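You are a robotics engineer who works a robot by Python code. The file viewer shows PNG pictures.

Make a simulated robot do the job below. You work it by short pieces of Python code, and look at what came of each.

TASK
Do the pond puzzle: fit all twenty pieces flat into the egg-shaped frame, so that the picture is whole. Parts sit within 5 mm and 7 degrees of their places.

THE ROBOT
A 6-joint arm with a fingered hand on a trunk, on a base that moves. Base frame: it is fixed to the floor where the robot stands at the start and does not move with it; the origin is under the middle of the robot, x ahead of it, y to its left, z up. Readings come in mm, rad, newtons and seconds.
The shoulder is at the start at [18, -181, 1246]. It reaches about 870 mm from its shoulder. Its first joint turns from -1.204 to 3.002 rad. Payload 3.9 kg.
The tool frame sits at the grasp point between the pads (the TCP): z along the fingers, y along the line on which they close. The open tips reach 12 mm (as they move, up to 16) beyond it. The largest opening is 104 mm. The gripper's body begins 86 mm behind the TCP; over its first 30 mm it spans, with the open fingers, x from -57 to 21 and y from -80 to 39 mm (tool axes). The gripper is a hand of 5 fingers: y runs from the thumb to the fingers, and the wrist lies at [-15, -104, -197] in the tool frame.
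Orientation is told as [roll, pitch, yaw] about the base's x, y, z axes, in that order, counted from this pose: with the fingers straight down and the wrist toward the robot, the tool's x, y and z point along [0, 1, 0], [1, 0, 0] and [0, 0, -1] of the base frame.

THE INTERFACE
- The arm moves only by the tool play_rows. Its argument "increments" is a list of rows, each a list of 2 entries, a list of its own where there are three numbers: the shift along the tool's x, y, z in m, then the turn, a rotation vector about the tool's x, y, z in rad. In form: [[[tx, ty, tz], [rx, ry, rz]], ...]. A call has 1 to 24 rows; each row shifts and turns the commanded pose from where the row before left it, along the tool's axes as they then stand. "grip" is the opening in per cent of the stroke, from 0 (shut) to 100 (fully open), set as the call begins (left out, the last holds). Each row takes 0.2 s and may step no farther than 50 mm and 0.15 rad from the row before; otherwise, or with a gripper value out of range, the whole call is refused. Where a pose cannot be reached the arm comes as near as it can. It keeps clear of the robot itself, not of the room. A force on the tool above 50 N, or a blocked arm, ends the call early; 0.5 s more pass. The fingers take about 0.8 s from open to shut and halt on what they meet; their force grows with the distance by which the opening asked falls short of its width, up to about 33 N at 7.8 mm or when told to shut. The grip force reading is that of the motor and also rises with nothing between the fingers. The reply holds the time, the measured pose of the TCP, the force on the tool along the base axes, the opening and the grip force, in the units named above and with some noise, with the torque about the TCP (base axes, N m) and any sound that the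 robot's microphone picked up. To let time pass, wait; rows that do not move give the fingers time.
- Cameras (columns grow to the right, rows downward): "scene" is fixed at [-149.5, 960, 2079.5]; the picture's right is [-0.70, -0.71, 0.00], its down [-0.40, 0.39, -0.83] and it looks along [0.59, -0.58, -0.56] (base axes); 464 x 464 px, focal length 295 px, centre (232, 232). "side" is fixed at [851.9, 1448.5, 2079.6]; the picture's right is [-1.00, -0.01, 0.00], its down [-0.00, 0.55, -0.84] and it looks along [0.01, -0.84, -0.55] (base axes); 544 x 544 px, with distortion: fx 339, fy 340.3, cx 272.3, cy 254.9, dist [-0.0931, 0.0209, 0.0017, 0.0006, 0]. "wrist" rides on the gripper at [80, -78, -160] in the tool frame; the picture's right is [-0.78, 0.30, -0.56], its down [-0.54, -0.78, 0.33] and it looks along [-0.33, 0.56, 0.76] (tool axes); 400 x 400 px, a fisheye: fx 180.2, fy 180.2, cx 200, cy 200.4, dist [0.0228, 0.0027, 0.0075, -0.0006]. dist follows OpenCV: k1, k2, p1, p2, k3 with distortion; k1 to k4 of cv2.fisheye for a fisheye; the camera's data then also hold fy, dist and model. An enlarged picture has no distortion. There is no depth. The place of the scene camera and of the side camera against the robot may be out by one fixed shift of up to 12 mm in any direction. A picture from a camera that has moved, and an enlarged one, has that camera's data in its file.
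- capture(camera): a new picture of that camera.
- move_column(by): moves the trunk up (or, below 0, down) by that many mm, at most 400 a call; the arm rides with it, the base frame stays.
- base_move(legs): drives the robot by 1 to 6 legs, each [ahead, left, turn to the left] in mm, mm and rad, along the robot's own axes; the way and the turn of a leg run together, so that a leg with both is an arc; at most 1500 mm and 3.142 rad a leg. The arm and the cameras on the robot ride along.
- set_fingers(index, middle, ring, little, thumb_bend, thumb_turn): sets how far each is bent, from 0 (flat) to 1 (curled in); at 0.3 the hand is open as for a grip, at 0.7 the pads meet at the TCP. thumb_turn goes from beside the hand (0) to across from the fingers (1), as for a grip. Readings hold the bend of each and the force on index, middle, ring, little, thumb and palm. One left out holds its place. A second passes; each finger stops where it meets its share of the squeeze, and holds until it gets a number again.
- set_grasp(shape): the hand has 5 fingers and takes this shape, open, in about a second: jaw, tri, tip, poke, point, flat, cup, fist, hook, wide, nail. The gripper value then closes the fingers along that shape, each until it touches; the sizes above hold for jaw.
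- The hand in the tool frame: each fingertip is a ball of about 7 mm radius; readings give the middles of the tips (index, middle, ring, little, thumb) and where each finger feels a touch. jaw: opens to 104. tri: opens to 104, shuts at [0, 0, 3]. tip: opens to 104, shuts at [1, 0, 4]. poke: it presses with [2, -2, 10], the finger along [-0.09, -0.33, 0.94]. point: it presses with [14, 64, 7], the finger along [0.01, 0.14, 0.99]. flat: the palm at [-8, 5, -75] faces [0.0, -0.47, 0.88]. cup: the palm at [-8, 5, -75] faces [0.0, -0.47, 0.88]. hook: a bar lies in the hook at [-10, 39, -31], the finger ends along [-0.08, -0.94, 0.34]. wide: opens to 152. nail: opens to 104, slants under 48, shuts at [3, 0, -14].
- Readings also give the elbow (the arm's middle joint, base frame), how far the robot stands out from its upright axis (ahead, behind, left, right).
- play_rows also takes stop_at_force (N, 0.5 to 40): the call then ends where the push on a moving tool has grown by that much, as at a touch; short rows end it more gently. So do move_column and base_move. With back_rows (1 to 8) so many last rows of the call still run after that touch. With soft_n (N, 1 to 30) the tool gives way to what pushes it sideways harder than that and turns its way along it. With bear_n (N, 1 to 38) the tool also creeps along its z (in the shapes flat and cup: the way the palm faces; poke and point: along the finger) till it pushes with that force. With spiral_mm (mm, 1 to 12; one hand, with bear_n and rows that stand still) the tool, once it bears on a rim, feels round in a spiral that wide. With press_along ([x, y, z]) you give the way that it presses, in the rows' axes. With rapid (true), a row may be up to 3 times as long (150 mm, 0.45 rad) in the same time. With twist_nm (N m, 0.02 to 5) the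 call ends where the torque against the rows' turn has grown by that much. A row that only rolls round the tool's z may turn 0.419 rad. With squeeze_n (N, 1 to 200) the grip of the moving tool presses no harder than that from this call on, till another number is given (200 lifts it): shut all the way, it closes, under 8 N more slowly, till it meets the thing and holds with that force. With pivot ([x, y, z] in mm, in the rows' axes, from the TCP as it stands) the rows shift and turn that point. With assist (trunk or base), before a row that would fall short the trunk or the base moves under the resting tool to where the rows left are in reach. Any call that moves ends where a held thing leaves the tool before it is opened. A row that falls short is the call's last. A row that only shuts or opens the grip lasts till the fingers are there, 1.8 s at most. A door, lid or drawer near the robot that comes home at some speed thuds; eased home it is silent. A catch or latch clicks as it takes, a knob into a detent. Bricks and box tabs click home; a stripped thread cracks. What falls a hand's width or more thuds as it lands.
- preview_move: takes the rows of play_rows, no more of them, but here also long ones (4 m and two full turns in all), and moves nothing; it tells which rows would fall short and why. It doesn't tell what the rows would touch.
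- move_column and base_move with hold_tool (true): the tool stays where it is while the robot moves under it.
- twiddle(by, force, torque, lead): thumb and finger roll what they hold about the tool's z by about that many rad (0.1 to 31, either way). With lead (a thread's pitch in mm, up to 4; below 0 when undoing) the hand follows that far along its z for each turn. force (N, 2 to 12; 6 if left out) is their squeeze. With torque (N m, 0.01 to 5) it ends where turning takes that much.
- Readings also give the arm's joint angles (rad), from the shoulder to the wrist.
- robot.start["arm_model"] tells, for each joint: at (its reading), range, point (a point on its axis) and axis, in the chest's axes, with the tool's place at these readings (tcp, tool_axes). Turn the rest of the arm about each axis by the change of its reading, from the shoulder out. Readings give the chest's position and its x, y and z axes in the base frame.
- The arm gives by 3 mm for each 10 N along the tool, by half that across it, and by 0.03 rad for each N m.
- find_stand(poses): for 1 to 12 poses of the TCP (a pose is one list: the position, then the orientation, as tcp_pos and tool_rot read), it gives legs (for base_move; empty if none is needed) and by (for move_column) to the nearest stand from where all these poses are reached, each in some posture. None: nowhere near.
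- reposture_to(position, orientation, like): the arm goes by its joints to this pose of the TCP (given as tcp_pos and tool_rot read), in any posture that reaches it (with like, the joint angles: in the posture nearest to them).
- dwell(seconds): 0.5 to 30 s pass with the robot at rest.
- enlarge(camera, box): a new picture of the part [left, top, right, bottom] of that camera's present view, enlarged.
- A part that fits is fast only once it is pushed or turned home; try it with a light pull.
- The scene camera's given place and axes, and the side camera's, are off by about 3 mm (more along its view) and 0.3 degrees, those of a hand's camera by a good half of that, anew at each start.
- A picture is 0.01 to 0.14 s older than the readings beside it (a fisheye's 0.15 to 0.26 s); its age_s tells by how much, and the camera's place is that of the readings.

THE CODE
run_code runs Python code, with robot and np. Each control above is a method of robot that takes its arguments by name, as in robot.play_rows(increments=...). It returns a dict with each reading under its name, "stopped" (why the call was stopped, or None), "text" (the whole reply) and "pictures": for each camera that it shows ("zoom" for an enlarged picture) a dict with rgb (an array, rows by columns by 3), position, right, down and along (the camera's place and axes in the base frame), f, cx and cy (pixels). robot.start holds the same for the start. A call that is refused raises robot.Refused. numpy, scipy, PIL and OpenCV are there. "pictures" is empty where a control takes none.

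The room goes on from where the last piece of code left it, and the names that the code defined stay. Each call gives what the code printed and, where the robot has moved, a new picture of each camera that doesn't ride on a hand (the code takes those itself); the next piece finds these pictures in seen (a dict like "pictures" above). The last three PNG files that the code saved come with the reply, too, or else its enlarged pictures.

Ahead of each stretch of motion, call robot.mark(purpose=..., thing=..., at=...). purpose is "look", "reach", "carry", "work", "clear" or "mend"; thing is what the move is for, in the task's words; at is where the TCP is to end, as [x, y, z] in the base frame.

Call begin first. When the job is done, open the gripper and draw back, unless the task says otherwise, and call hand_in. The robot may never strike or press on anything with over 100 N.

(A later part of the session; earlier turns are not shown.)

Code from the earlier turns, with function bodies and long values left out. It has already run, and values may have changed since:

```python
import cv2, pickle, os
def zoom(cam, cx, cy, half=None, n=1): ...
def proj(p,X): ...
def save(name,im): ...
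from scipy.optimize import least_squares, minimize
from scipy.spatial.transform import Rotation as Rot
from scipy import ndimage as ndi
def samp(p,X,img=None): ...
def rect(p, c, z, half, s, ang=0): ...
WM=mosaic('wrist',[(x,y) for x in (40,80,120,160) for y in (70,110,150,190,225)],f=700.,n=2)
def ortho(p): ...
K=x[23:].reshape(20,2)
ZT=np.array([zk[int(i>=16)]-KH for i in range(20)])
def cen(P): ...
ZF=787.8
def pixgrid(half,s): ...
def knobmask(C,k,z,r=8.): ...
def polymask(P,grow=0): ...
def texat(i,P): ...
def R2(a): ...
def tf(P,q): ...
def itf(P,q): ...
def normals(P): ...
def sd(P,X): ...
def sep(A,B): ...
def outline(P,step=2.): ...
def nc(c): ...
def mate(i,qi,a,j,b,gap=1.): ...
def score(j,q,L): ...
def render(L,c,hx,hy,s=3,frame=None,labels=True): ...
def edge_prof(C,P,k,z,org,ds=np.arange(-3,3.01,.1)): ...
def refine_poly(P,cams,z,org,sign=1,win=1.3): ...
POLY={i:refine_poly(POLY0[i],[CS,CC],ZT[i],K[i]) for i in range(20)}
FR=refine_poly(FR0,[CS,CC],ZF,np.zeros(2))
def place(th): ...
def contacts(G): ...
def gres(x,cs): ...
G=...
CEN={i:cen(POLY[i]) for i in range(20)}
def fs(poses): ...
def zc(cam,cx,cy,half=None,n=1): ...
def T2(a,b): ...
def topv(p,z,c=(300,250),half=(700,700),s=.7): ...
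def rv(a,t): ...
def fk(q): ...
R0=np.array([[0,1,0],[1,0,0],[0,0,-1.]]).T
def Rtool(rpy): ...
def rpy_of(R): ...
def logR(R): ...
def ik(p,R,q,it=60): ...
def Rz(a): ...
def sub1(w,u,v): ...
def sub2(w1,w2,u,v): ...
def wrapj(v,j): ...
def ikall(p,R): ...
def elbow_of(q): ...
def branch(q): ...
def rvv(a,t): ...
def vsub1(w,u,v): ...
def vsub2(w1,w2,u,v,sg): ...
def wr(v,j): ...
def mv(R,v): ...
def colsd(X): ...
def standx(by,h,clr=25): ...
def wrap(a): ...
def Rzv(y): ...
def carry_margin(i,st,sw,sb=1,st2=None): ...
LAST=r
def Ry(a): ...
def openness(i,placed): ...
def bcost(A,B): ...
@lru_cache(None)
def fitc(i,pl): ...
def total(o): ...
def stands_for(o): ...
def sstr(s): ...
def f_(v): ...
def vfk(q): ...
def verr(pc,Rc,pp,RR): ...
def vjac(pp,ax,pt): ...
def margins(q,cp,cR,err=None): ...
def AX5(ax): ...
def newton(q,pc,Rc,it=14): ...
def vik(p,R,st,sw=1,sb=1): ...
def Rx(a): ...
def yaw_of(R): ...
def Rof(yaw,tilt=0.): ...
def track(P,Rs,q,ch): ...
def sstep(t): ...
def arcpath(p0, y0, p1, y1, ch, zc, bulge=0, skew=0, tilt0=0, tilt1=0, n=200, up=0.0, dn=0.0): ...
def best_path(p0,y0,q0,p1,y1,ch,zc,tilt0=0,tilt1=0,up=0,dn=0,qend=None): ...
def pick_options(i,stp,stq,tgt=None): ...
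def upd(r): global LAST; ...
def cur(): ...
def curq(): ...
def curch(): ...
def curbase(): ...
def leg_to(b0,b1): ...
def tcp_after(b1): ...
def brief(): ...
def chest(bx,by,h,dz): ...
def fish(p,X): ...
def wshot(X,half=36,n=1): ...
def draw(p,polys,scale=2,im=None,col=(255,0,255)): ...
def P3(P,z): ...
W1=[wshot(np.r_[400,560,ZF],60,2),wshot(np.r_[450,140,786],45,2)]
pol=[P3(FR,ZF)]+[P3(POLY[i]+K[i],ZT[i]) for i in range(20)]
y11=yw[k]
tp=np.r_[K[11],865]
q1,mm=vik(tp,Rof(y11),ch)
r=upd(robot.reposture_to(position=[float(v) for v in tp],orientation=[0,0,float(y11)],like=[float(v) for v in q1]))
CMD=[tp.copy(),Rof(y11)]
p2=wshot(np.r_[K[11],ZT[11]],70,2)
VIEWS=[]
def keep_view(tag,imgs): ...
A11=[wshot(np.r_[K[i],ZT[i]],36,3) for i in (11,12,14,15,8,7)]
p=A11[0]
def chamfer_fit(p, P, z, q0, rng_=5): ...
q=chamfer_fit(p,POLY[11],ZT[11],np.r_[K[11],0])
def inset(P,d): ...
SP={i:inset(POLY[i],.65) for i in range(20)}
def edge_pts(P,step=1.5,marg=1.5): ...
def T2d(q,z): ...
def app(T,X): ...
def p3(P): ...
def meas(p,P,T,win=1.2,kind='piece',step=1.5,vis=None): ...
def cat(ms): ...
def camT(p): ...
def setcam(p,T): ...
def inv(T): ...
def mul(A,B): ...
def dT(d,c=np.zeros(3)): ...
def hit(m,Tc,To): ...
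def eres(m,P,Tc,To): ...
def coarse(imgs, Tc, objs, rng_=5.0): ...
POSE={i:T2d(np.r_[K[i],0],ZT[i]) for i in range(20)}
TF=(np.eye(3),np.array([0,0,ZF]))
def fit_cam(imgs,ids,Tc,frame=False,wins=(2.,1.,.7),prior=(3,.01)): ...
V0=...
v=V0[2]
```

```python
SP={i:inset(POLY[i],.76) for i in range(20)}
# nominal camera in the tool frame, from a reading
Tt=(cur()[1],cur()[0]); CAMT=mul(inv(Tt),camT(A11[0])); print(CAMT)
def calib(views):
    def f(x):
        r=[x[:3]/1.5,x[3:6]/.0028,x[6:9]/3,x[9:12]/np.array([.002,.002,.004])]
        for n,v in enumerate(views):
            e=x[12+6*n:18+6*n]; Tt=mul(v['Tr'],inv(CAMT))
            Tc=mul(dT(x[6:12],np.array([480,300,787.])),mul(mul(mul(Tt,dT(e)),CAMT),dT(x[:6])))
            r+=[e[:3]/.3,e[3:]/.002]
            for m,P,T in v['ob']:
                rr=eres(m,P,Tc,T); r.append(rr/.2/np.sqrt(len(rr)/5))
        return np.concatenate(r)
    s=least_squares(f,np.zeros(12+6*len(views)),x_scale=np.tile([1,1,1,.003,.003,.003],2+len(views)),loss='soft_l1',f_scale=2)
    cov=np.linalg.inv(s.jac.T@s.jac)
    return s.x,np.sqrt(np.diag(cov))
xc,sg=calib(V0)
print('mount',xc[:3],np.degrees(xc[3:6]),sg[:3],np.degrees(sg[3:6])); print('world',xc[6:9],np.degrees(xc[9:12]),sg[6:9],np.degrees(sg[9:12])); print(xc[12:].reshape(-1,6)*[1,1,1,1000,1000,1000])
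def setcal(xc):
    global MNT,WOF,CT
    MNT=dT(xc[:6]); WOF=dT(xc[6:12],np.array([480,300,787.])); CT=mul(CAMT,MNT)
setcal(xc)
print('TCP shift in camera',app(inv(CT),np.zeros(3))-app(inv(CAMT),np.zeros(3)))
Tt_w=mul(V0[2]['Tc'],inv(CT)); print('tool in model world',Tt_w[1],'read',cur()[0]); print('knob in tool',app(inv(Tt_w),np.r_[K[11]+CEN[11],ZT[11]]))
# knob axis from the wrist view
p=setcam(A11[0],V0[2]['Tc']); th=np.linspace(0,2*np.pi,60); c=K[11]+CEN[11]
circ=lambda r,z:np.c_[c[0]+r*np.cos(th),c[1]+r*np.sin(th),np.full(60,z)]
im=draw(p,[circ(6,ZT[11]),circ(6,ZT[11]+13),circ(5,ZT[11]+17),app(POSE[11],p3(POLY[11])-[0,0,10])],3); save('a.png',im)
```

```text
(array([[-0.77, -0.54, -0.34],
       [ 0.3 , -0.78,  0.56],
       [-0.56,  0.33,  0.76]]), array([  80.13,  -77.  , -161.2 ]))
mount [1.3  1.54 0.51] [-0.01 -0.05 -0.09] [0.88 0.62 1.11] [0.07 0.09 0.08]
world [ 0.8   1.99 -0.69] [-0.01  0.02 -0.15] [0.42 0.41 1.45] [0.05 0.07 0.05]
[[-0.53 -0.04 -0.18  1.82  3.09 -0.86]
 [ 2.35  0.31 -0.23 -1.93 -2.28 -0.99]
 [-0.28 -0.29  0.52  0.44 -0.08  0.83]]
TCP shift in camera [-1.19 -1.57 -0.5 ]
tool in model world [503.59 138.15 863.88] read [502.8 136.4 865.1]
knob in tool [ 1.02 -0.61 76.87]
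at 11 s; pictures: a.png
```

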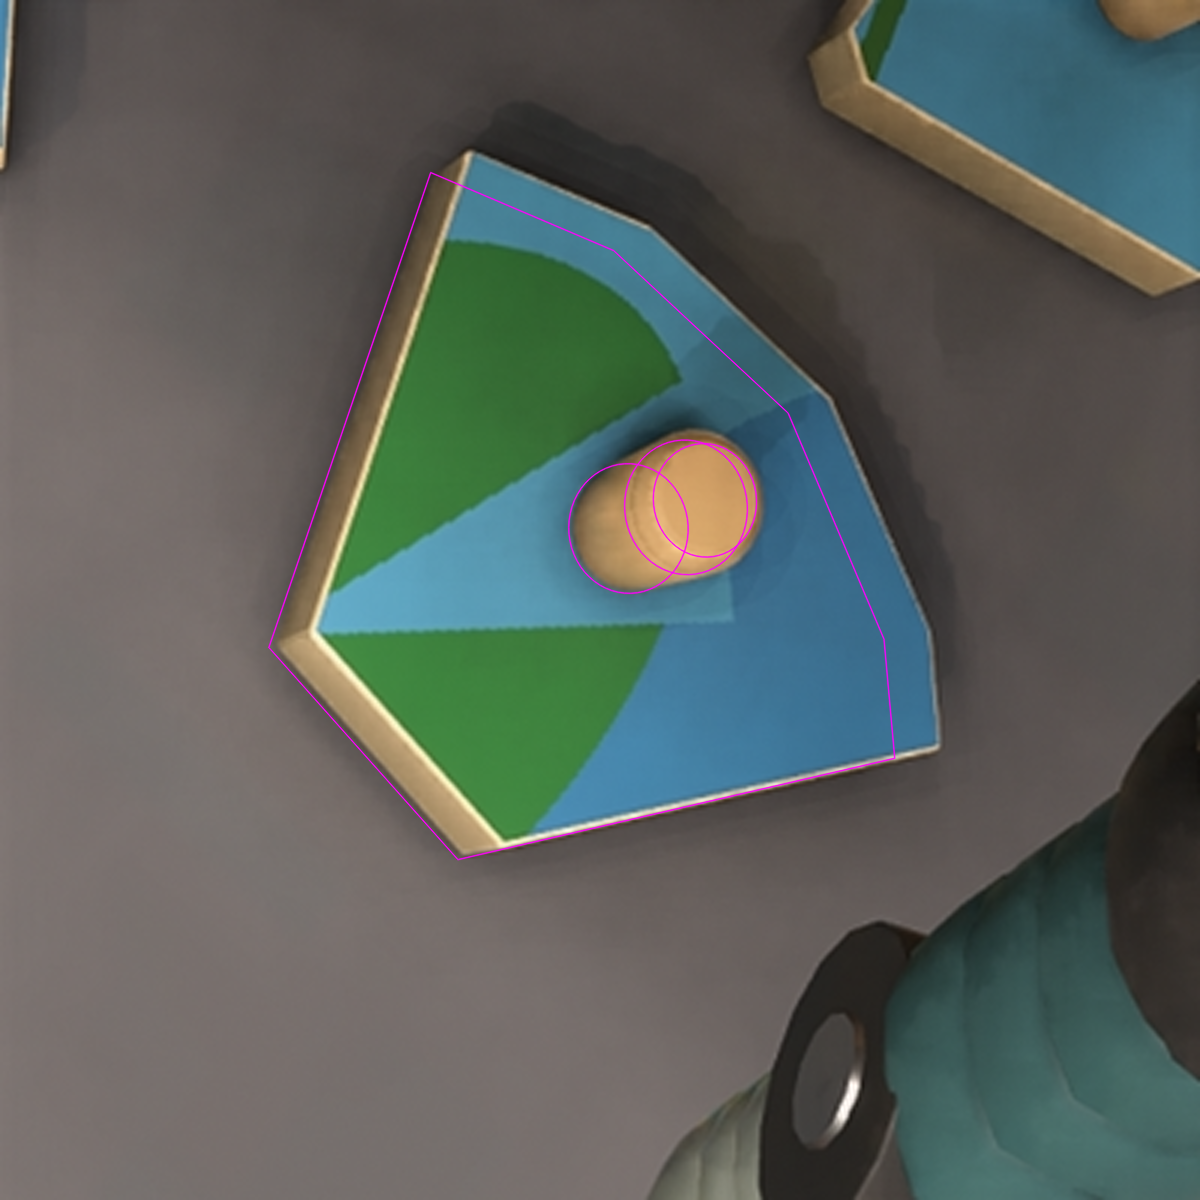

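```python
def rows_from(p0,R0_,P,Rs):
    rows=[]; p,R=p0,R0_
    for pn,Rn in zip(P,Rs):
        rows.append([[float(v) for v in R.T@(pn-p)/1000],[float(v) for v in logR(R.T@Rn)]]); p,R=pn,Rn
    return rows
STILL=[[0.,0.,0.],[0.,0.,0.]]
def play(P,Rs,still=1,**kw):
    rows=rows_from(CMD[0],CMD[1],P,Rs)+[STILL]*still
    for k in range(0,len(rows),24):
        r=upd(robot.play_rows(increments=rows[k:k+24],**kw))
        if r['stopped']: break
    if r['stopped']: CMD[0],CMD[1]=cur()
    else: CMD[0],CMD[1]=np.array(P[-1],float),Rs[-1]
    if 'sound' in r['text'] or 'short' in r['text']: print(r['text'])
    return r
def line(p1,R1,n,ease=True):
    t=(np.arange(1,n+1))/n; s=sstep(t) if ease else t; w=logR(CMD[1].T@R1)
    return CMD[0]+s[:,None]*(p1-CMD[0]),np.array([CMD[1]@Rot.from_rotvec(w*a).as_matrix() for a in s])
def dev():
    p,R=cur(); return np.r_[p-CMD[0],logR(R@CMD[1].T)*1000]
def m2r(X): return app(inv(WOF),X)   # model world -> robot readings
tg=m2r(np.r_[K[11]+CEN[11],ZT[11]+38])-Rof(y11)@[.6,0,0]
robot.mark(purpose='reach',thing='puzzle piece with the lily pad (11)',at=[float(v) for v in tg-[0,0,24]])
r=play(*line(tg,Rof(y11),4),grip=28); print(r['text'],dev())
B11=[wshot(np.r_[K[i],ZT[i]],36,2) for i in (11,12,14,15,8)]
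Tt=(cur()[1],cur()[0]); print(mul(inv(Tt),camT(B11[0]))[1],B11[0]['age_s'])
def camguess(): 
    p,R=cur(); return mul(WOF,mul((R,p),CT))
Tc,d,ob=fit_cam(B11,[11,12,14,15,8],camguess()); print(d[:3],np.degrees(d[3:]),[(len(m['k']),round(float(np.median(eres(m,P,Tc,T))),2),round(float(np.std(eres(m,P,Tc,T))),2)) for m,P,T in ob])
V0.append(dict(Tc=Tc,Tr=camT(B11[0]),ob=ob,tcp=cur()))
Tt_w=mul(Tc,inv(CT)); print('knob in tool',app(inv(Tt_w),np.r_[K[11]+CEN[11],ZT[11]]))
p=setcam(wshot(np.r_[K[11],ZT[11]+20],36,2),Tc)
def balls(Tt_w,Tc,r=7):
    out=[]
    for f in (0,4):
        c=app(Tt_w,np.array(LAST['fingertips'][f])); v=c-Tc[1]; v/=np.linalg.norm(v); a=np.cross(v,[0,0,1.]); a/=np.linalg.norm(a); b=np.cross(v,a); th=np.linspace(0,6.283,40)[:,None]
        out.append(c+r*(np.cos(th)*a+np.sin(th)*b))
    return out
save('a.png',draw(p,[app(POSE[11],p3(SP[11]))]+balls(Tt_w,Tc),2))
save('b.png',np.hstack([cv2.resize(zoom('side',340,318,20)['rgb'],(544,544)),cv2.resize(zoom('scene',258,318,18)['rgb'],(544,544))]))
```

```text
time: 12.8
tcp_pos: [501.4, 138.2, 824.7]
tool_rot: [0.004, 0.001, 1.92]
contact_force: [0.3, -0.6, 0.4]
moment: [-0.03, 0.0, -0.01]
opening: 30.9
grip_force: 0.1
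shape: tip
bend: [0.62, 0.93, 0.95, 0.96, 0.59, 1.0]
finger forces: [0.0, 0.0, 0.0, 0.0, 0.0, 0.0]
fingertips: [[0.8, 18.9, 2.7], [-9.5, -3.6, -47.0], [-24.8, -7.1, -54.8], [-36.2, -7.8, -62.3], [1.4, -21.0, 2.2]]
joint angles: [0.22, 0.956, 0.0, 0.981, 1.587, -1.412, -1.588]
elbow: [250.5, -7.8, 1124.2]
joints allow a turn about the tool's z of: [0.873, -0.349]
trunk travel left (down, up): [-405.0, 52.0]
robot x, y, heading: [-152.9, 205.2, 0.906]
stands out: [415.0, 308.0, 284.0, 714.0]
chest position: [-165.7, 181.3, 1302.1]
chest axes: [[0.6174, 0.7866, -0.0083], [-0.7866, 0.6174, 0.0044], [0.0085, 0.0038, 1.0]] [-1.34  2.9  -0.99 -2.31  3.42  0.14]
[  78.48  -77.71 -161.51] 0.172
[ 1.36 -0.72  1.73] [ 0.04  0.19 -0.07] [(115, -0.09, 0.09), (135, -0.01, 0.09), (69, -0.01, 0.15), (128, -0.09, 0.06), (114, -0.04, 0.12)]
knob in tool [ 1.02 -2.08 38.65]
at 13 s; pictures: scene, side, a.png, b.png
```

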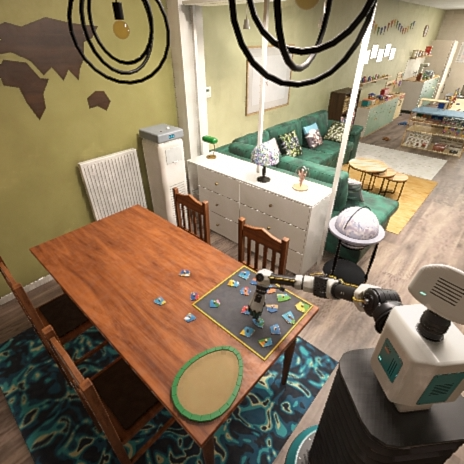

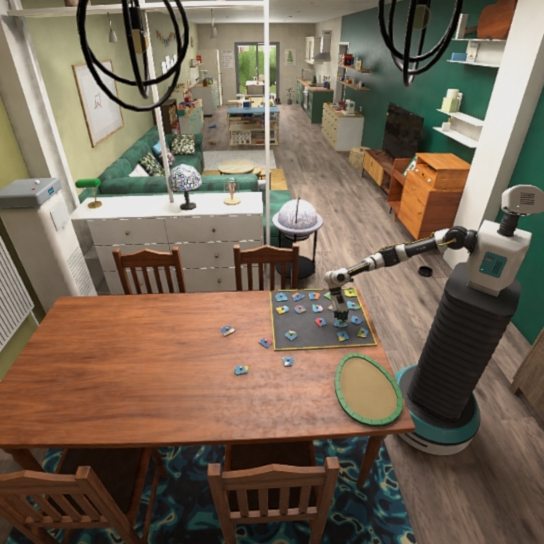

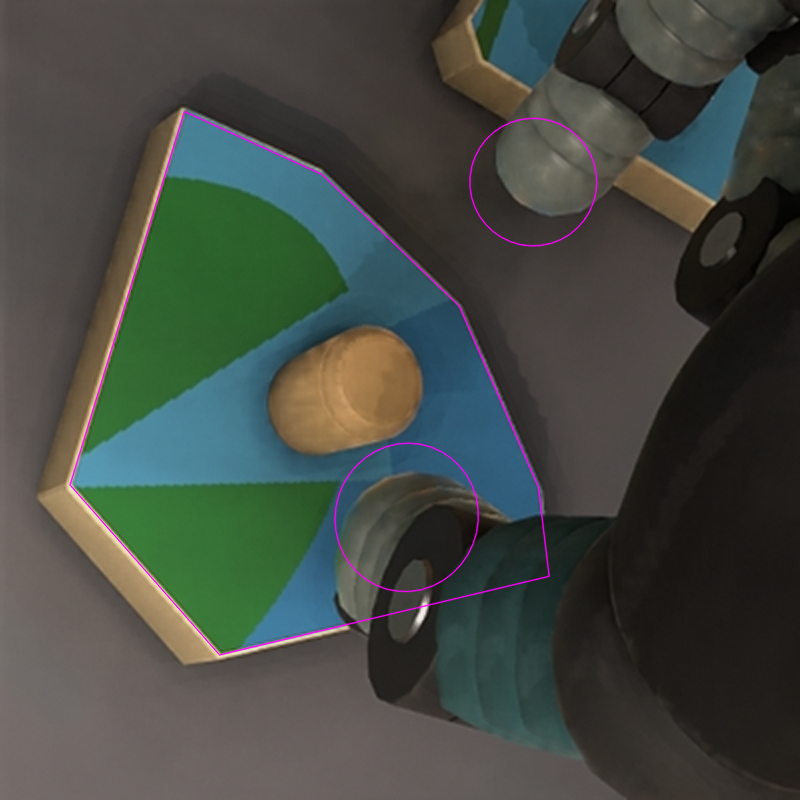

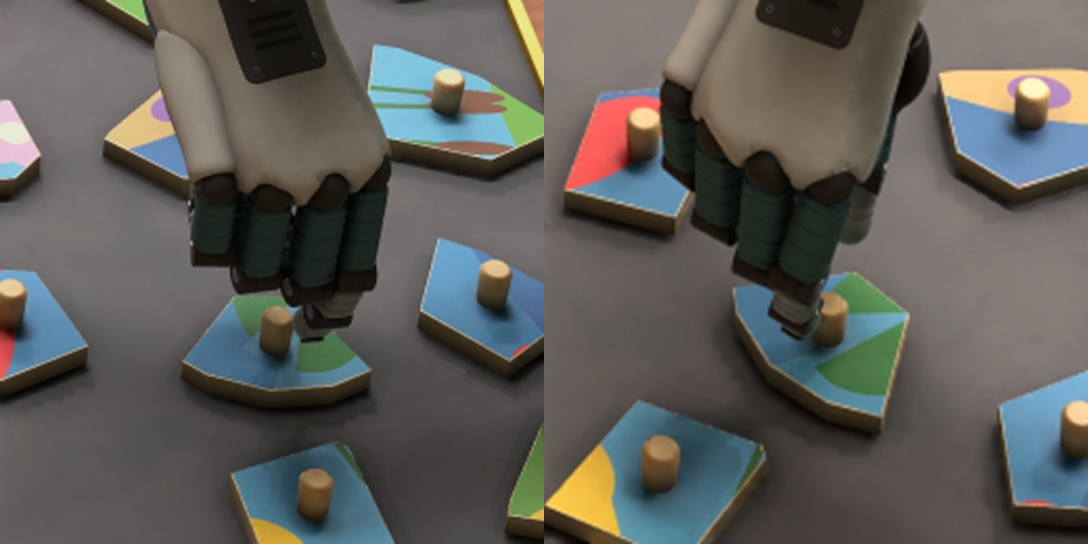

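```python
def look_tray(ids,show=True):
    imgs=[wshot(app(POSE[i],np.zeros(3)),36,1) for i in ids]
    Tc,d,ob=fit_cam(imgs,ids,camguess()); Tw=mul(Tc,inv(CT))
    if show: print('read',LAST['tcp_pos'],LAST['tool_rot'],'dev',dev()[:3],'vis',Tw[1],np.round(rpy_of(Tw[0])*1000,1),'cam-in-tool',mul(inv((cur()[1],cur()[0])),camT(imgs[0]))[1])
    return Tc,imgs,ob
look_tray([11,12,14,15,8])
for k in range(2):
    upd(robot.dwell(seconds=.5)); print(LAST['time'],LAST['joint angles']); _=look_tray([11,12,14,15,8])
pp,RR,_,_=fk(curq()); print(curch()[1]@pp+curch()[0])
```

```text
read [501.4, 138.2, 824.7] [0.004, 0.001, 1.92] dev [-1.34  2.9  -0.99] vis [503.08 139.4  825.66] [   7.4   -0.8 1916.2] cam-in-tool [  78.48  -77.71 -161.51]
13.3 [0.22, 0.956, 0.0, 0.983, 1.587, -1.412, -1.588]
read [501.4, 138.3, 824.8] [0.004, 0.001, 1.92] dev [-1.34  3.   -0.89] vis [503.2  139.59 825.43] [   6.8   -0.4 1916.1] cam-in-tool [  78.48  -77.71 -161.41]
13.8 [0.22, 0.956, 0.0, 0.983, 1.587, -1.412, -1.588]
read [501.4, 138.2, 824.8] [0.004, 0.001, 1.92] dev [-1.34  2.9  -0.89] vis [503.19 139.4  825.43] [   7.1   -0.1 1916.1] cam-in-tool [  78.48  -77.71 -161.41]
[500.11 138.39 827.94]
at 14 s; pictures: scene, side, 292_zoom.png, 294_zoom.png, 296_zoom.png
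```

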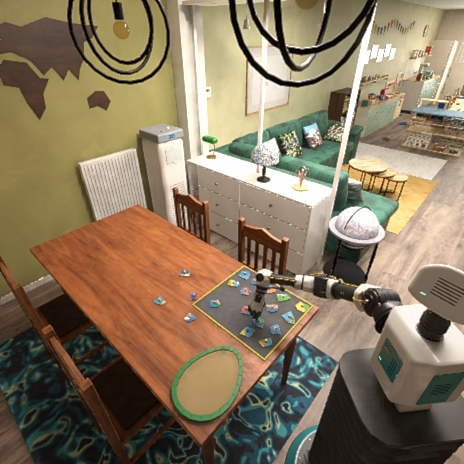

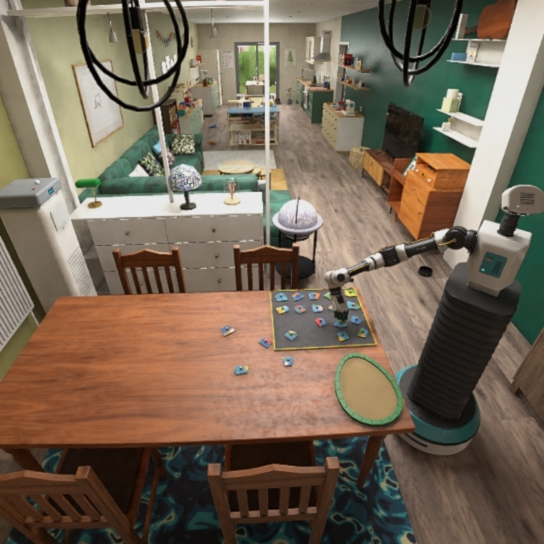

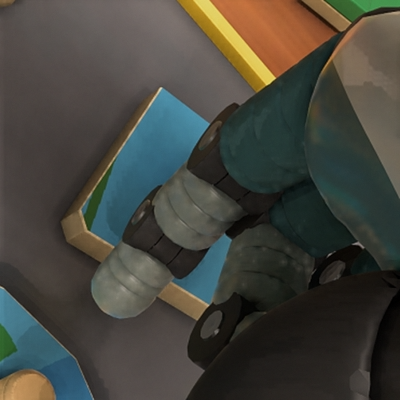

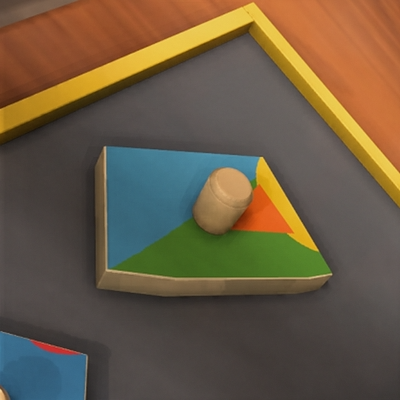

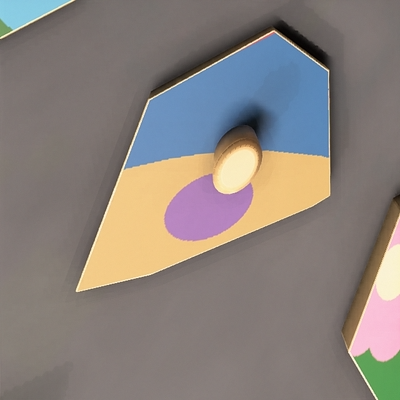

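```python
LOG=[]
def log(tag,Tc=None,imgs=None):
    LOG.append(dict(tag=tag,cmd=(CMD[0].copy(),CMD[1].copy()),read=cur(),q=curq(),Tc=Tc,Tr=None if imgs is None else camT(imgs[0]),ch=curch(),t=LAST['time'],F=LAST['contact_force']))
Tc,imgs,ob=look_tray([11,12,14,15,8]); log('hover',Tc,imgs)
Tw=mul(Tc,inv(CT)); kn=app(POSE[11],np.r_[CEN[11],0])
want=kn-Tw[0]@[1.0,-1.0,12.5]; print(want-Tw[1])
r=play(*line(CMD[0]+want-Tw[1],CMD[1],5),stop_at_force=4); brief()
Tc,imgs,ob=look_tray([11,12,15,8,14]); log('down',Tc,imgs)
Tw=mul(Tc,inv(CT)); print('knob in tool',app(inv(Tw),kn))
save('a.png',draw(setcam(imgs[0],Tc),[app(POSE[11],p3(SP[11]))]+balls(Tw,Tc),2))
```

```text
read [501.4, 138.2, 824.8] [0.004, 0.001, 1.92] dev [-1.34  2.9  -0.89] vis [503.19 139.4  825.43] [   7.1   -0.1 1916. ] cam-in-tool [  78.48  -77.71 -161.41]
[  0.04  -1.06 -25.92]
t 15.6 tcp [503.3, 134.7, 800.2] rot [0.004, 0.001, 1.92] F [1.1, 0.4, 0.1] open 28.1 gf 0.1 ff [0.1, 0.0, 0.1, 0.0, 0.0, 0.0] base [-152.9, 205.2, 0.906] q [0.311, 0.892, 0.0, 0.826, 1.506, -1.426, -1.691]
read [503.3, 134.7, 800.2] [0.004, 0.001, 1.92] dev [0.52 0.47 0.42] vis [503.35 137.13 800.11] [   6.6   -0.3 1916.2] cam-in-tool [  77.95  -77.16 -160.31]
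knob in tool [ 0.7   0.18 13.09]
at 16 s; pictures: scene, side, a.png
```

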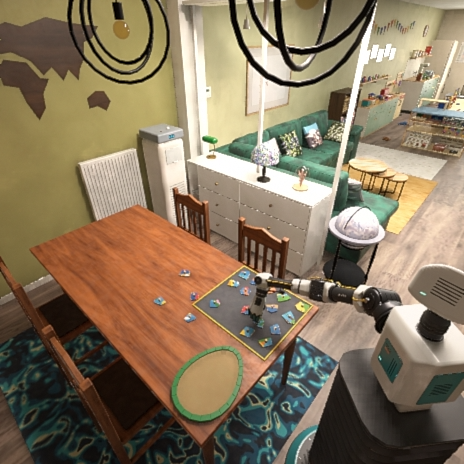

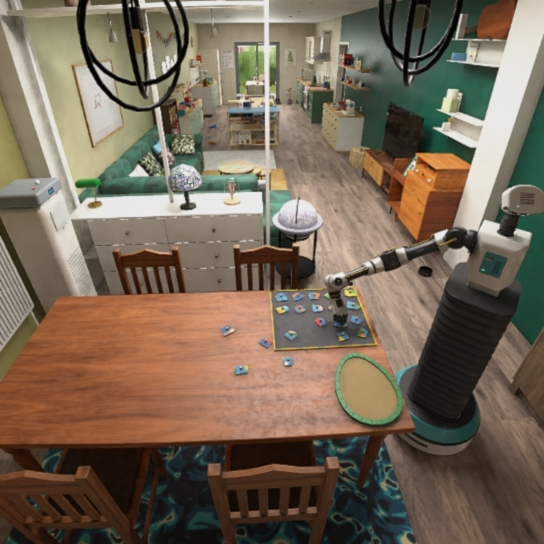

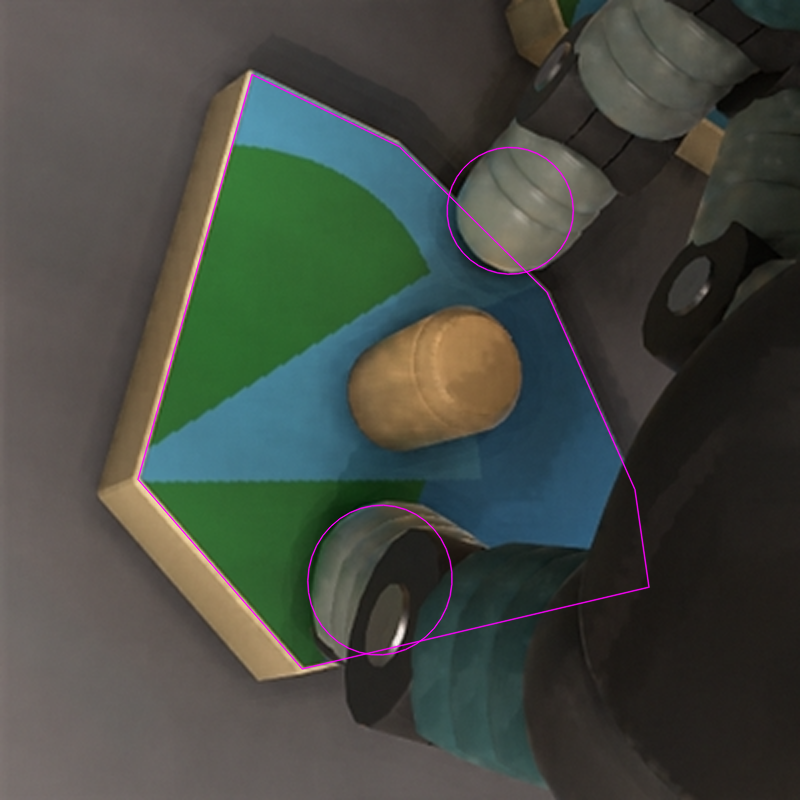

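```python
r=upd(robot.play_rows(increments=[STILL],grip=0,squeeze_n=10)); print(r['text'])
imgs=[wshot(app(POSE[i],np.zeros(3)),36,1) for i in (11,12,15,8,7)]
Tc,d,ob=fit_cam(imgs,[12,15,8,7],camguess()); log('closed',Tc,imgs); Tw=mul(Tc,inv(CT)); print('vis',Tw[1],np.round(rpy_of(Tw[0])*1000,1))
def fit_piece(imgs,i,Tc,T0,prior=(3,3,1.5,.05,.05,.1),wins=(2.,1.,.6),search=True):
    # pose of one piece (6 DOF about its centre) seen from a known camera pose
    T=T0; c=T0[1]; prior=np.array(prior,float); d0=np.zeros(6)
    if search:
        best=None
        for a in np.radians(np.arange(-9,9.1,1.5)) if search=='rot' else [0.]:
            Ta=mul(dT(np.r_[0,0,0,0,0,a],c),T0); sh=coarse(imgs,Tc,[(SP[i],Ta)],4.)
            Tb=(Ta[0],Ta[1]+sh); m=cat([meas(setcam(p,Tc),SP[i],Tb,.7) for p in imgs]); n=0 if m is None else np.sum(np.exp(-(m['d']/.4)**2))
            if best is None or n>best[0]: best=(n,np.r_[sh,0,0,a])
        d0=best[1]; T=mul(dT(d0,c),T0)
    for win in wins:
        m=cat([meas(setcam(p,Tc),SP[i],T,win,step=1.) for p in imgs])
        f=lambda d:np.r_[eres(m,SP[i],Tc,mul(dT(d,c),T0))/.4,d/prior*.5]
        s=least_squares(f,d0,loss='cauchy',f_scale=.6,x_scale=[1,1,1,.02,.02,.02]); d0=s.x; T=mul(dT(d0,c),T0)
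    r=eres(m,SP[i],Tc,T)
    return T,d0,m,r
T,d,m,r=fit_piece(imgs[:1],11,Tc,POSE[11],search='rot'); print(d[:3],np.degrees(d[3:]),len(r),np.median(r),np.median(np.abs(r-np.median(r))))
print('knob in tool',app(inv(Tw),app(T,np.r_[CEN[11],0])))
def dots(im,p,m,scale=2):
    for D in m['D']:
        u,v=(np.array([p['cx'],p['cy']])+p['f']*D[:2]+.5)*scale-.5; cv2.circle(im,(int(round(u)),int(round(v))),1,(255,0,0),-1)
    return im
p=setcam(imgs[0],Tc); save('a.png',dots(draw(p,[app(T,p3(SP[11]))]+balls(Tw,Tc),2),p,m))
```

```text
time: 17.3
tcp_pos: [503.2, 134.8, 800.4]
tool_rot: [0.004, 0.001, 1.92]
contact_force: [0.5, -0.3, 0.3]
mean force: [0.0, -0.13, -0.03]
moment: [-0.02, 0.01, 0.01]
opening: 6.9
grip_force: 10.4
shape: tip
bend: [0.66, 0.97, 0.99, 1.0, 0.67, 1.0]
finger forces: [9.3, 0.0, 0.0, 0.0, 9.2, 0.0]
fingertips: [[1.3, 11.0, 3.3], [-8.2, -4.3, -52.5], [-25.1, -7.9, -60.4], [-36.8, -7.8, -66.9], [-0.7, -11.7, 3.1]]
touch: [[1.6, 6.1, 4.2], -, -, -, [-0.4, -6.6, 3.5]]
joint angles: [0.311, 0.892, 0.0, 0.827, 1.506, -1.426, -1.691]
elbow: [257.6, 19.6, 1113.0]
joints allow a turn about the tool's z of: [0.873, -0.175]
trunk travel left (down, up): [-405.0, 52.0]
robot x, y, heading: [-152.9, 205.2, 0.906]
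stands out: [414.0, 308.0, 284.0, 716.0]
chest position: [-165.7, 181.5, 1302.1]
chest axes: [[0.6174, 0.7866, -0.0084], [-0.7866, 0.6175, 0.0043], [0.0085, 0.0039, 1.0]]
vis [503.96 136.66 799.71] [   3.6    0.6 1916. ]
[-0.72 -0.66  1.16] [-2.86 -0.3   6.09] 123 0.004182731066368461 0.02331924700176513
knob in tool [ 2.1   0.45 11.55]
at 17 s; pictures: scene, side, a.png
```

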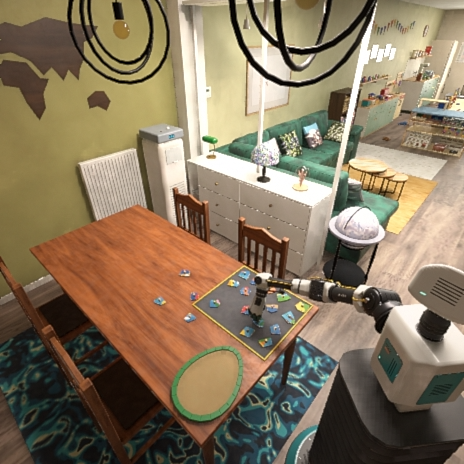

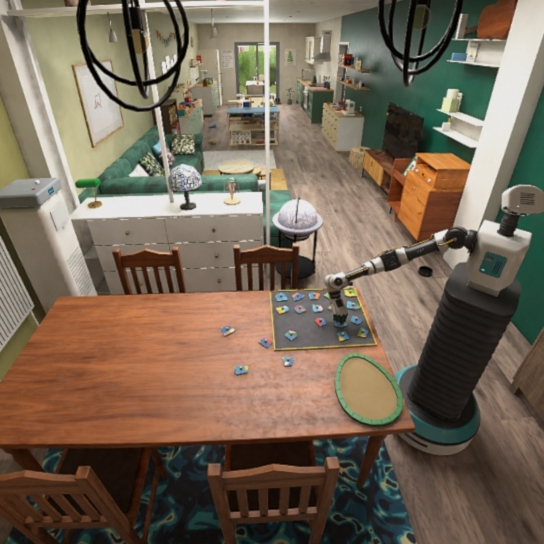

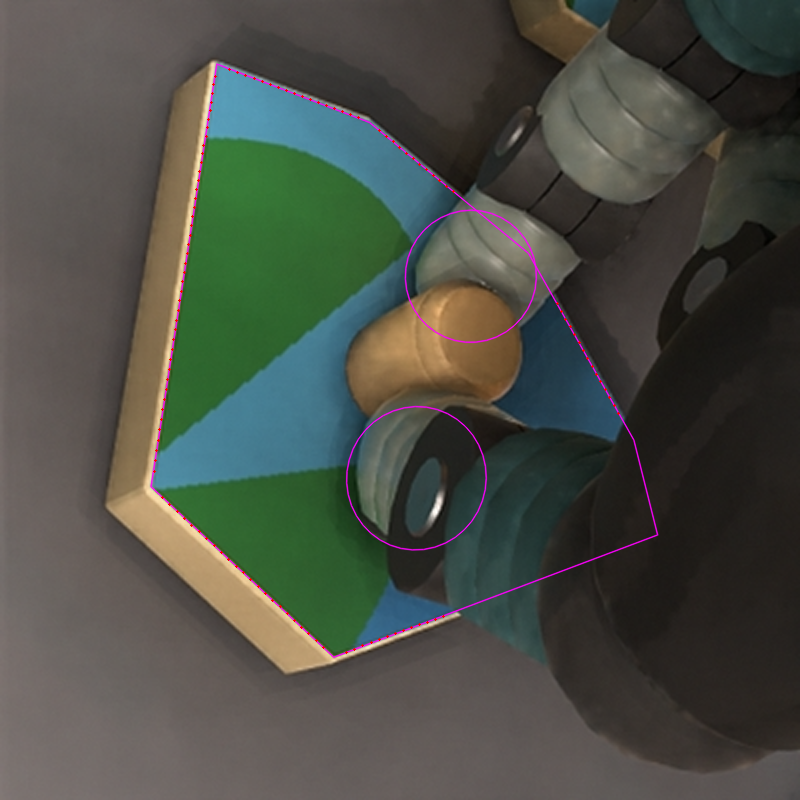

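```python
SP0=dict(SP); EOBS={i:[] for i in range(20)}
def add_obs(i,imgs,Tc,T):
    # edge points of a piece that lies on a known plane, in its own frame (planar pose fitted out)
    for win in (1.,.6):
        m=cat([meas(setcam(p,Tc),SP[i],T,win,step=1.) for p in imgs])
        if m is None or len(m['k'])<40 or len(set(m['k']))<3: return T
        s=least_squares(lambda d:np.r_[eres(m,SP[i],Tc,mul(dT(np.r_[d[0],d[1],0,0,0,d[2]],T[1]),T))/.3,d*[.3,.3,10]],np.zeros(3),loss='cauchy',x_scale=[1,1,.03]); d=s.x
        T=mul(dT(np.r_[d[0],d[1],0,0,0,d[2]],T[1]),T)
    EOBS[i].append((hit(m,Tc,T),m['k'])); return T
def update_shape(i):
    if not EOBS[i]: return
    X=np.vstack([a for a,b in EOBS[i]]); k=np.concatenate([b for a,b in EOBS[i]]); P0=SP0[i]
    def f(v):
        P=P0+v.reshape(-1,2); return np.r_[np.sum((X-P[k])*normals(P)[k],1)/.15,v/.35]
    SP[i]=P0+least_squares(f,np.zeros(P0.size),loss='cauchy').x.reshape(-1,2)
T=add_obs(11,A11[:1],V0[2]['Tc'],POSE[11]); T=add_obs(11,B11[:1],LOG[0]['Tc'],POSE[11]); update_shape(11); print((SP[11]-SP0[11]).T)
T,d,m,r=fit_piece(imgs[:1],11,Tc,POSE[11],search='rot'); print(d[:3],np.degrees(d[3:]),len(r),np.median(np.abs(r)))
HELD=mul(inv(Tw),T)   # piece in tool
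print(HELD[1],np.degrees(logR(R0@HELD[0])))
def timeparam(P,Rs,v0=10,v1=6,vmax=44,wmax=.146):
    dp=np.linalg.norm(np.diff(P,axis=0),axis=1); da=Rot.from_matrix(np.swapaxes(Rs[:-1],1,2)@Rs[1:]).magnitude()
    s=np.cumsum(dp)-dp/2; v=np.minimum(vmax,np.minimum(np.sqrt(v0**2+2*9*s),np.sqrt(v1**2+2*7*np.maximum(dp.sum()-s-8,0))))
    c=np.r_[0,np.cumsum(np.maximum(dp/v,da/wmax)+1e-6)]; n=int(np.ceil(c[-1])); u=np.interp(np.arange(1,n+1)/n*c[-1],c,np.arange(len(c)))
    i0=np.minimum(u.astype(int),len(P)-2); fr=u-i0
    return P[i0]+fr[:,None]*(P[i0+1]-P[i0]),np.array([Rs[a]@Rot.from_rotvec(logR(Rs[a].T@Rs[a+1])*b).as_matrix() for a,b in zip(i0,fr)])
def blend_ends(P,Rs,Ra,Rb):
    # add the small rotations that make the path start at Ra and end at Rb
    wa=logR(Rs[0].T@Ra); wb=logR(Rs[-1].T@Rb); s=sstep((np.linspace(0,1,len(P))-.15)/.65)[:,None]
    return Rs@Rot.from_rotvec(wa*(1-s)+wb*s).as_matrix()
def chk(P,Rs):
    rows=rows_from(CMD[0],CMD[1],P,Rs)
    if len(rows)>24:
        idx=np.unique(np.linspace(0,len(P)-1,24).round().astype(int)); rows=rows_from(CMD[0],CMD[1],P[idx],Rs[idx])
    return robot.preview_move(increments=rows)['text']
Tp=T2d(G[11]+[0,2.5,0],803); Tt=mul(inv(WOF),mul(Tp,inv(HELD))); print(Tt[1],rpy_of(Tt[0]))
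b=best_path(CMD[0],yaw_of(CMD[1]),curq(),Tt[1],yaw_of(Tt[0]),curch(),850,up=.12,dn=.17); print(b['m'],b['mc'],np.degrees(b['dy']),b['bulge'],b['skew'],b['Q'][-1])
P,Rs=timeparam(b['P'],blend_ends(b['P'],b['Rs'],CMD[1],Tt[0])); print(len(P)); print(P.round().astype(int).tolist()); print(chk(P,Rs))
```

```text
[[ 0.1  -0.06 -0.4  -0.04  0.12  0.05  0.09]
 [-0.12 -0.18 -0.11 -0.11  0.14  0.27  0.01]]
[-0.68 -0.81  1.31] [-2.35 -0.51  5.88] 122 0.009833227284619772
[ 2.05 -0.06 11.38] [  -2.15    1.67 -103.88]
[468.95 384.86 815.07] [ 0.   -0.04 -1.05]
0.1814887608095958 [0.36 0.41 0.18 1.41 9.  ] -170.0433494405819 0 0 [ 0.75  0.07  0.    0.58 -0.56 -1.56  1.97]
25
[[503, 134, 814], [502, 140, 832], [500, 152, 839], [499, 164, 843], [497, 176, 845], [495, 189, 847], [494, 201, 849], [492, 213, 850], [491, 225, 850], [489, 237, 850], [487, 249, 850], [486, 261, 850], [484, 273, 850], [482, 285, 850], [481, 297, 850], [479, 309, 850], [478, 321, 850], [476, 333, 850], [474, 346, 849], [473, 358, 847], [471, 370, 845], [469, 382, 840], [469, 385, 828], [469, 385, 821], [469, 385, 815]]
every row is in reach
fingertips at the last pose, as now bent (base frame): [[475.0, 376.0, 812.0], [458.0, 386.0, 868.0], [442.0, 382.0, 876.0], [432.0, 376.0, 882.0], [462.0, 394.0, 812.0]]
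at 17 s; pictures: scene, side
```

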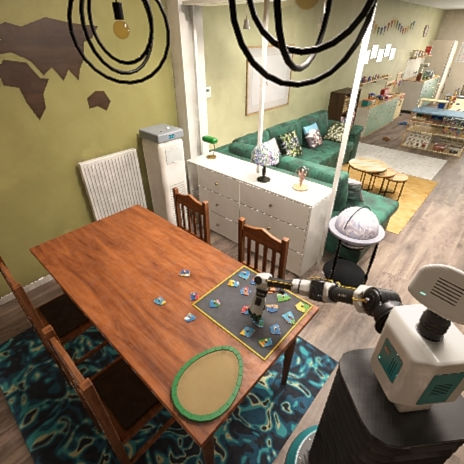

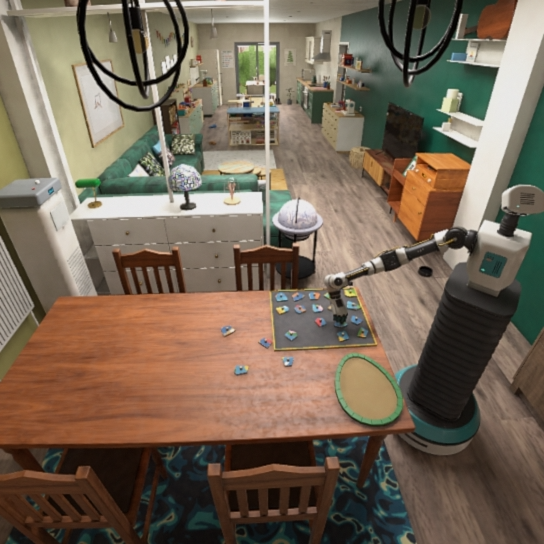

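```python
def play(P,Rs,still=1,**kw):
    rows=rows_from(CMD[0],CMD[1],P,Rs)+[STILL]*still; parts=[]
    while len(rows)>24:
        k=min(24,len(rows)-3-still); parts.append(rows[:k]); rows=rows[k:]
    for part in parts+[rows]:
        r=upd(robot.play_rows(increments=part,**kw))
        if any(w in r['text'] for w in ('sound','short','heard','left the')): print(r['text'])
        if r['stopped']: break
    if r['stopped']: CMD[0],CMD[1]=cur()
    else: CMD[0],CMD[1]=np.array(P[-1],float),Rs[-1]
    return r
def fl(v): return [round(float(a),1) for a in v]
robot.mark(purpose='carry',thing='puzzle piece with the lily pad (11)',at=fl(Tt[1]-[0,0,14]))
r=play(P,Rs); brief(); print(dev(),LAST['fingertips'],LAST['chest position'])
Tg=camguess(); Tw=mul(Tg,inv(CT)); Tp=mul(Tw,HELD)
pA=wshot(Tp[1],36,2); pB=wshot(Tp[1],75,2)
FO=inset(FR,-21.5)
ov=[app(Tp,p3(SP[11])),P3(FR,ZF),P3(FO,ZF)]
save('a.png',np.hstack([draw(setcam(p,Tg),ov) for p in (pA,pB)]))
def fixshot(cam,X,n=2):
    p0=robot.start['pictures'][cam]; d=X-p0['position']; x=d@p0['right']/(d@p0['along']); y=d@p0['down']/(d@p0['along']); r2=x*x+y*y
    s=1+(-0.0931*r2+0.0209*r2*r2 if cam=='side' else 0)
    return zc(cam,round(p0['cx']+p0['f']*x*s),round(p0['cy']+p0['f']*y*s),None,n)
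sA=fixshot('side',Tp[1]); sB=fixshot('scene',Tp[1])
save('b.png',np.hstack([draw(sA,ov)[244:844,244:844],draw(sB,ov)[164:764,164:764]]))
```

```text
t 23.2 tcp [467.9, 385.2, 814.7] rot [0.002, -0.041, -1.049] F [-0.2, -0.3, 0.5] open 6.9 gf 10.1 ff [10.0, 0.1, 0.1, 0.0, 10.2, 0.1] base [-152.9, 205.2, 0.906] q [0.747, 0.061, 0.0, 0.578, -0.599, -1.576, 1.986]
[-1.05  0.34 -0.37  1.04 -1.12 -0.97] [[2.8, 9.9, 4.0], [-8.8, -2.1, -58.2], [-24.8, -5.0, -66.0], [-37.2, -6.0, -71.1], [1.8, -10.7, 3.1]] [-166.5, 185.3, 1302.7]
at 23 s; pictures: scene, side, a.png, b.png
```

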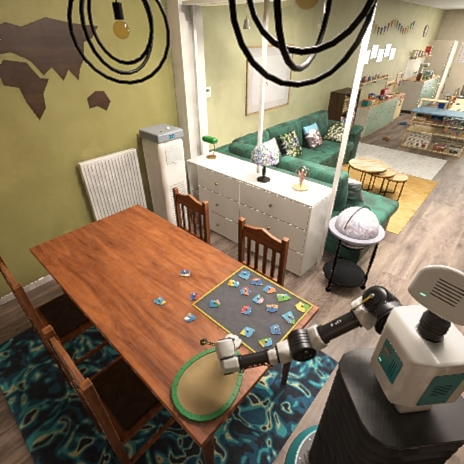

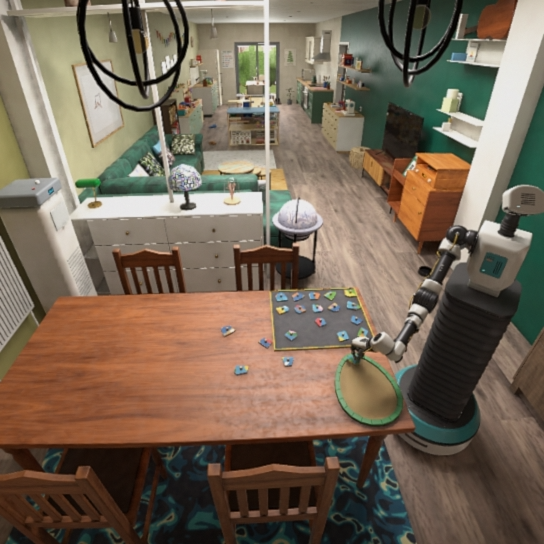

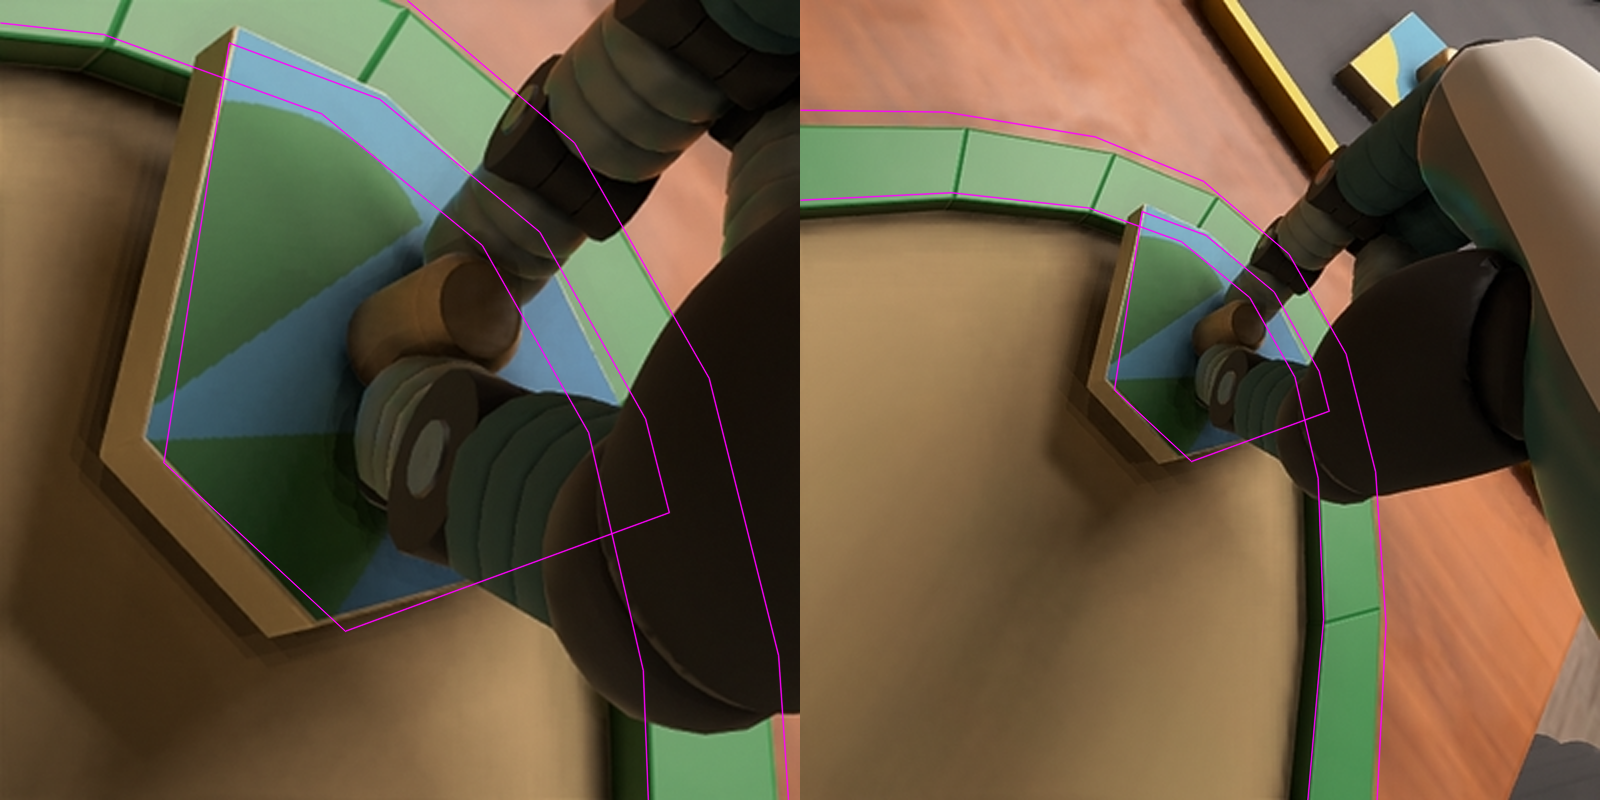

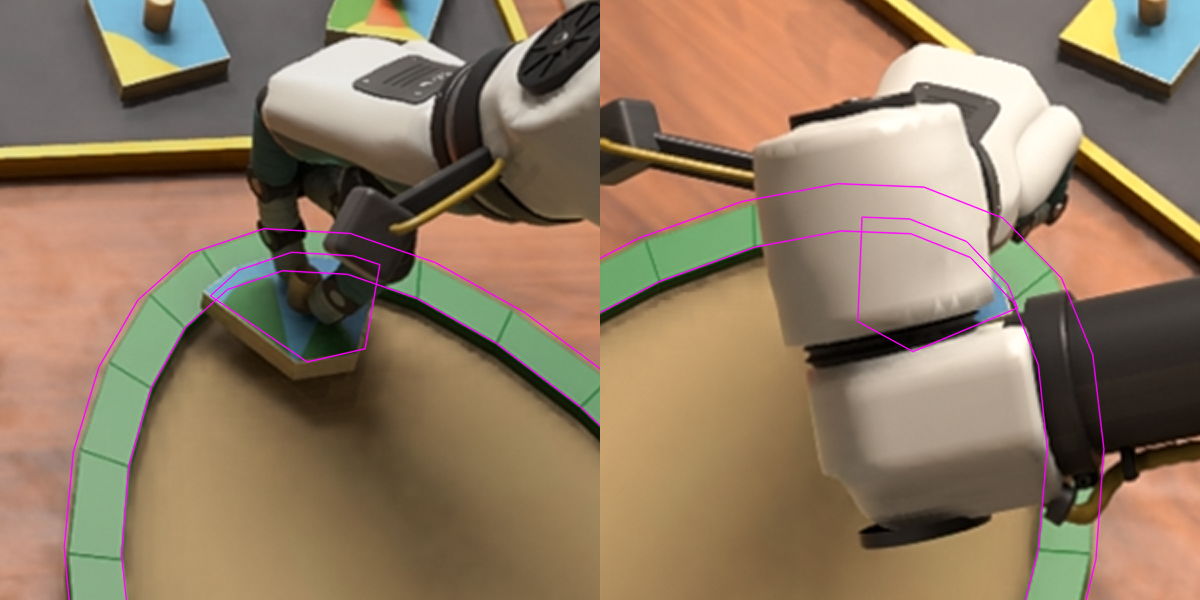

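```python
def wvis(u,v):
    # True where the fisheye pixel is not hidden by the hand (rough)
    return cv2.pointPolygonTest(HANDPOLY,(float(u),float(v)),False)<0
w=robot.capture(camera='wrist')['pictures']['wrist']; save('c.png',cv2.resize(w['rgb'],(1000,1000),interpolation=cv2.INTER_CUBIC))
FM=(FR+inset(FR,-21.))/2
uv=fish(setcam(w,Tg),P3(FM,ZF)); print(uv.round().astype(int).tolist())
FS=[wshot(np.r_[FM[k],ZF],36,2) for k in (19,21,23,13,11,9)]
save('a.png',np.vstack([np.hstack([cv2.resize(p['rgb'],(560,560),interpolation=cv2.INTER_CUBIC) for p in FS[j:j+3]]) for j in (0,3)]))
```

```text
[[-29, 245], [-55, 277], [-71, 321], [-69, 367], [-51, 410], [-19, 444], [22, 464], [65, 469], [106, 462], [140, 444], [168, 419], [189, 389], [205, 354], [213, 322], [217, 290], [216, 262], [211, 239], [199, 219], [182, 204], [159, 195], [130, 191], [93, 193], [53, 201], [10, 218]]
at 23 s; pictures: c.png, a.png
```

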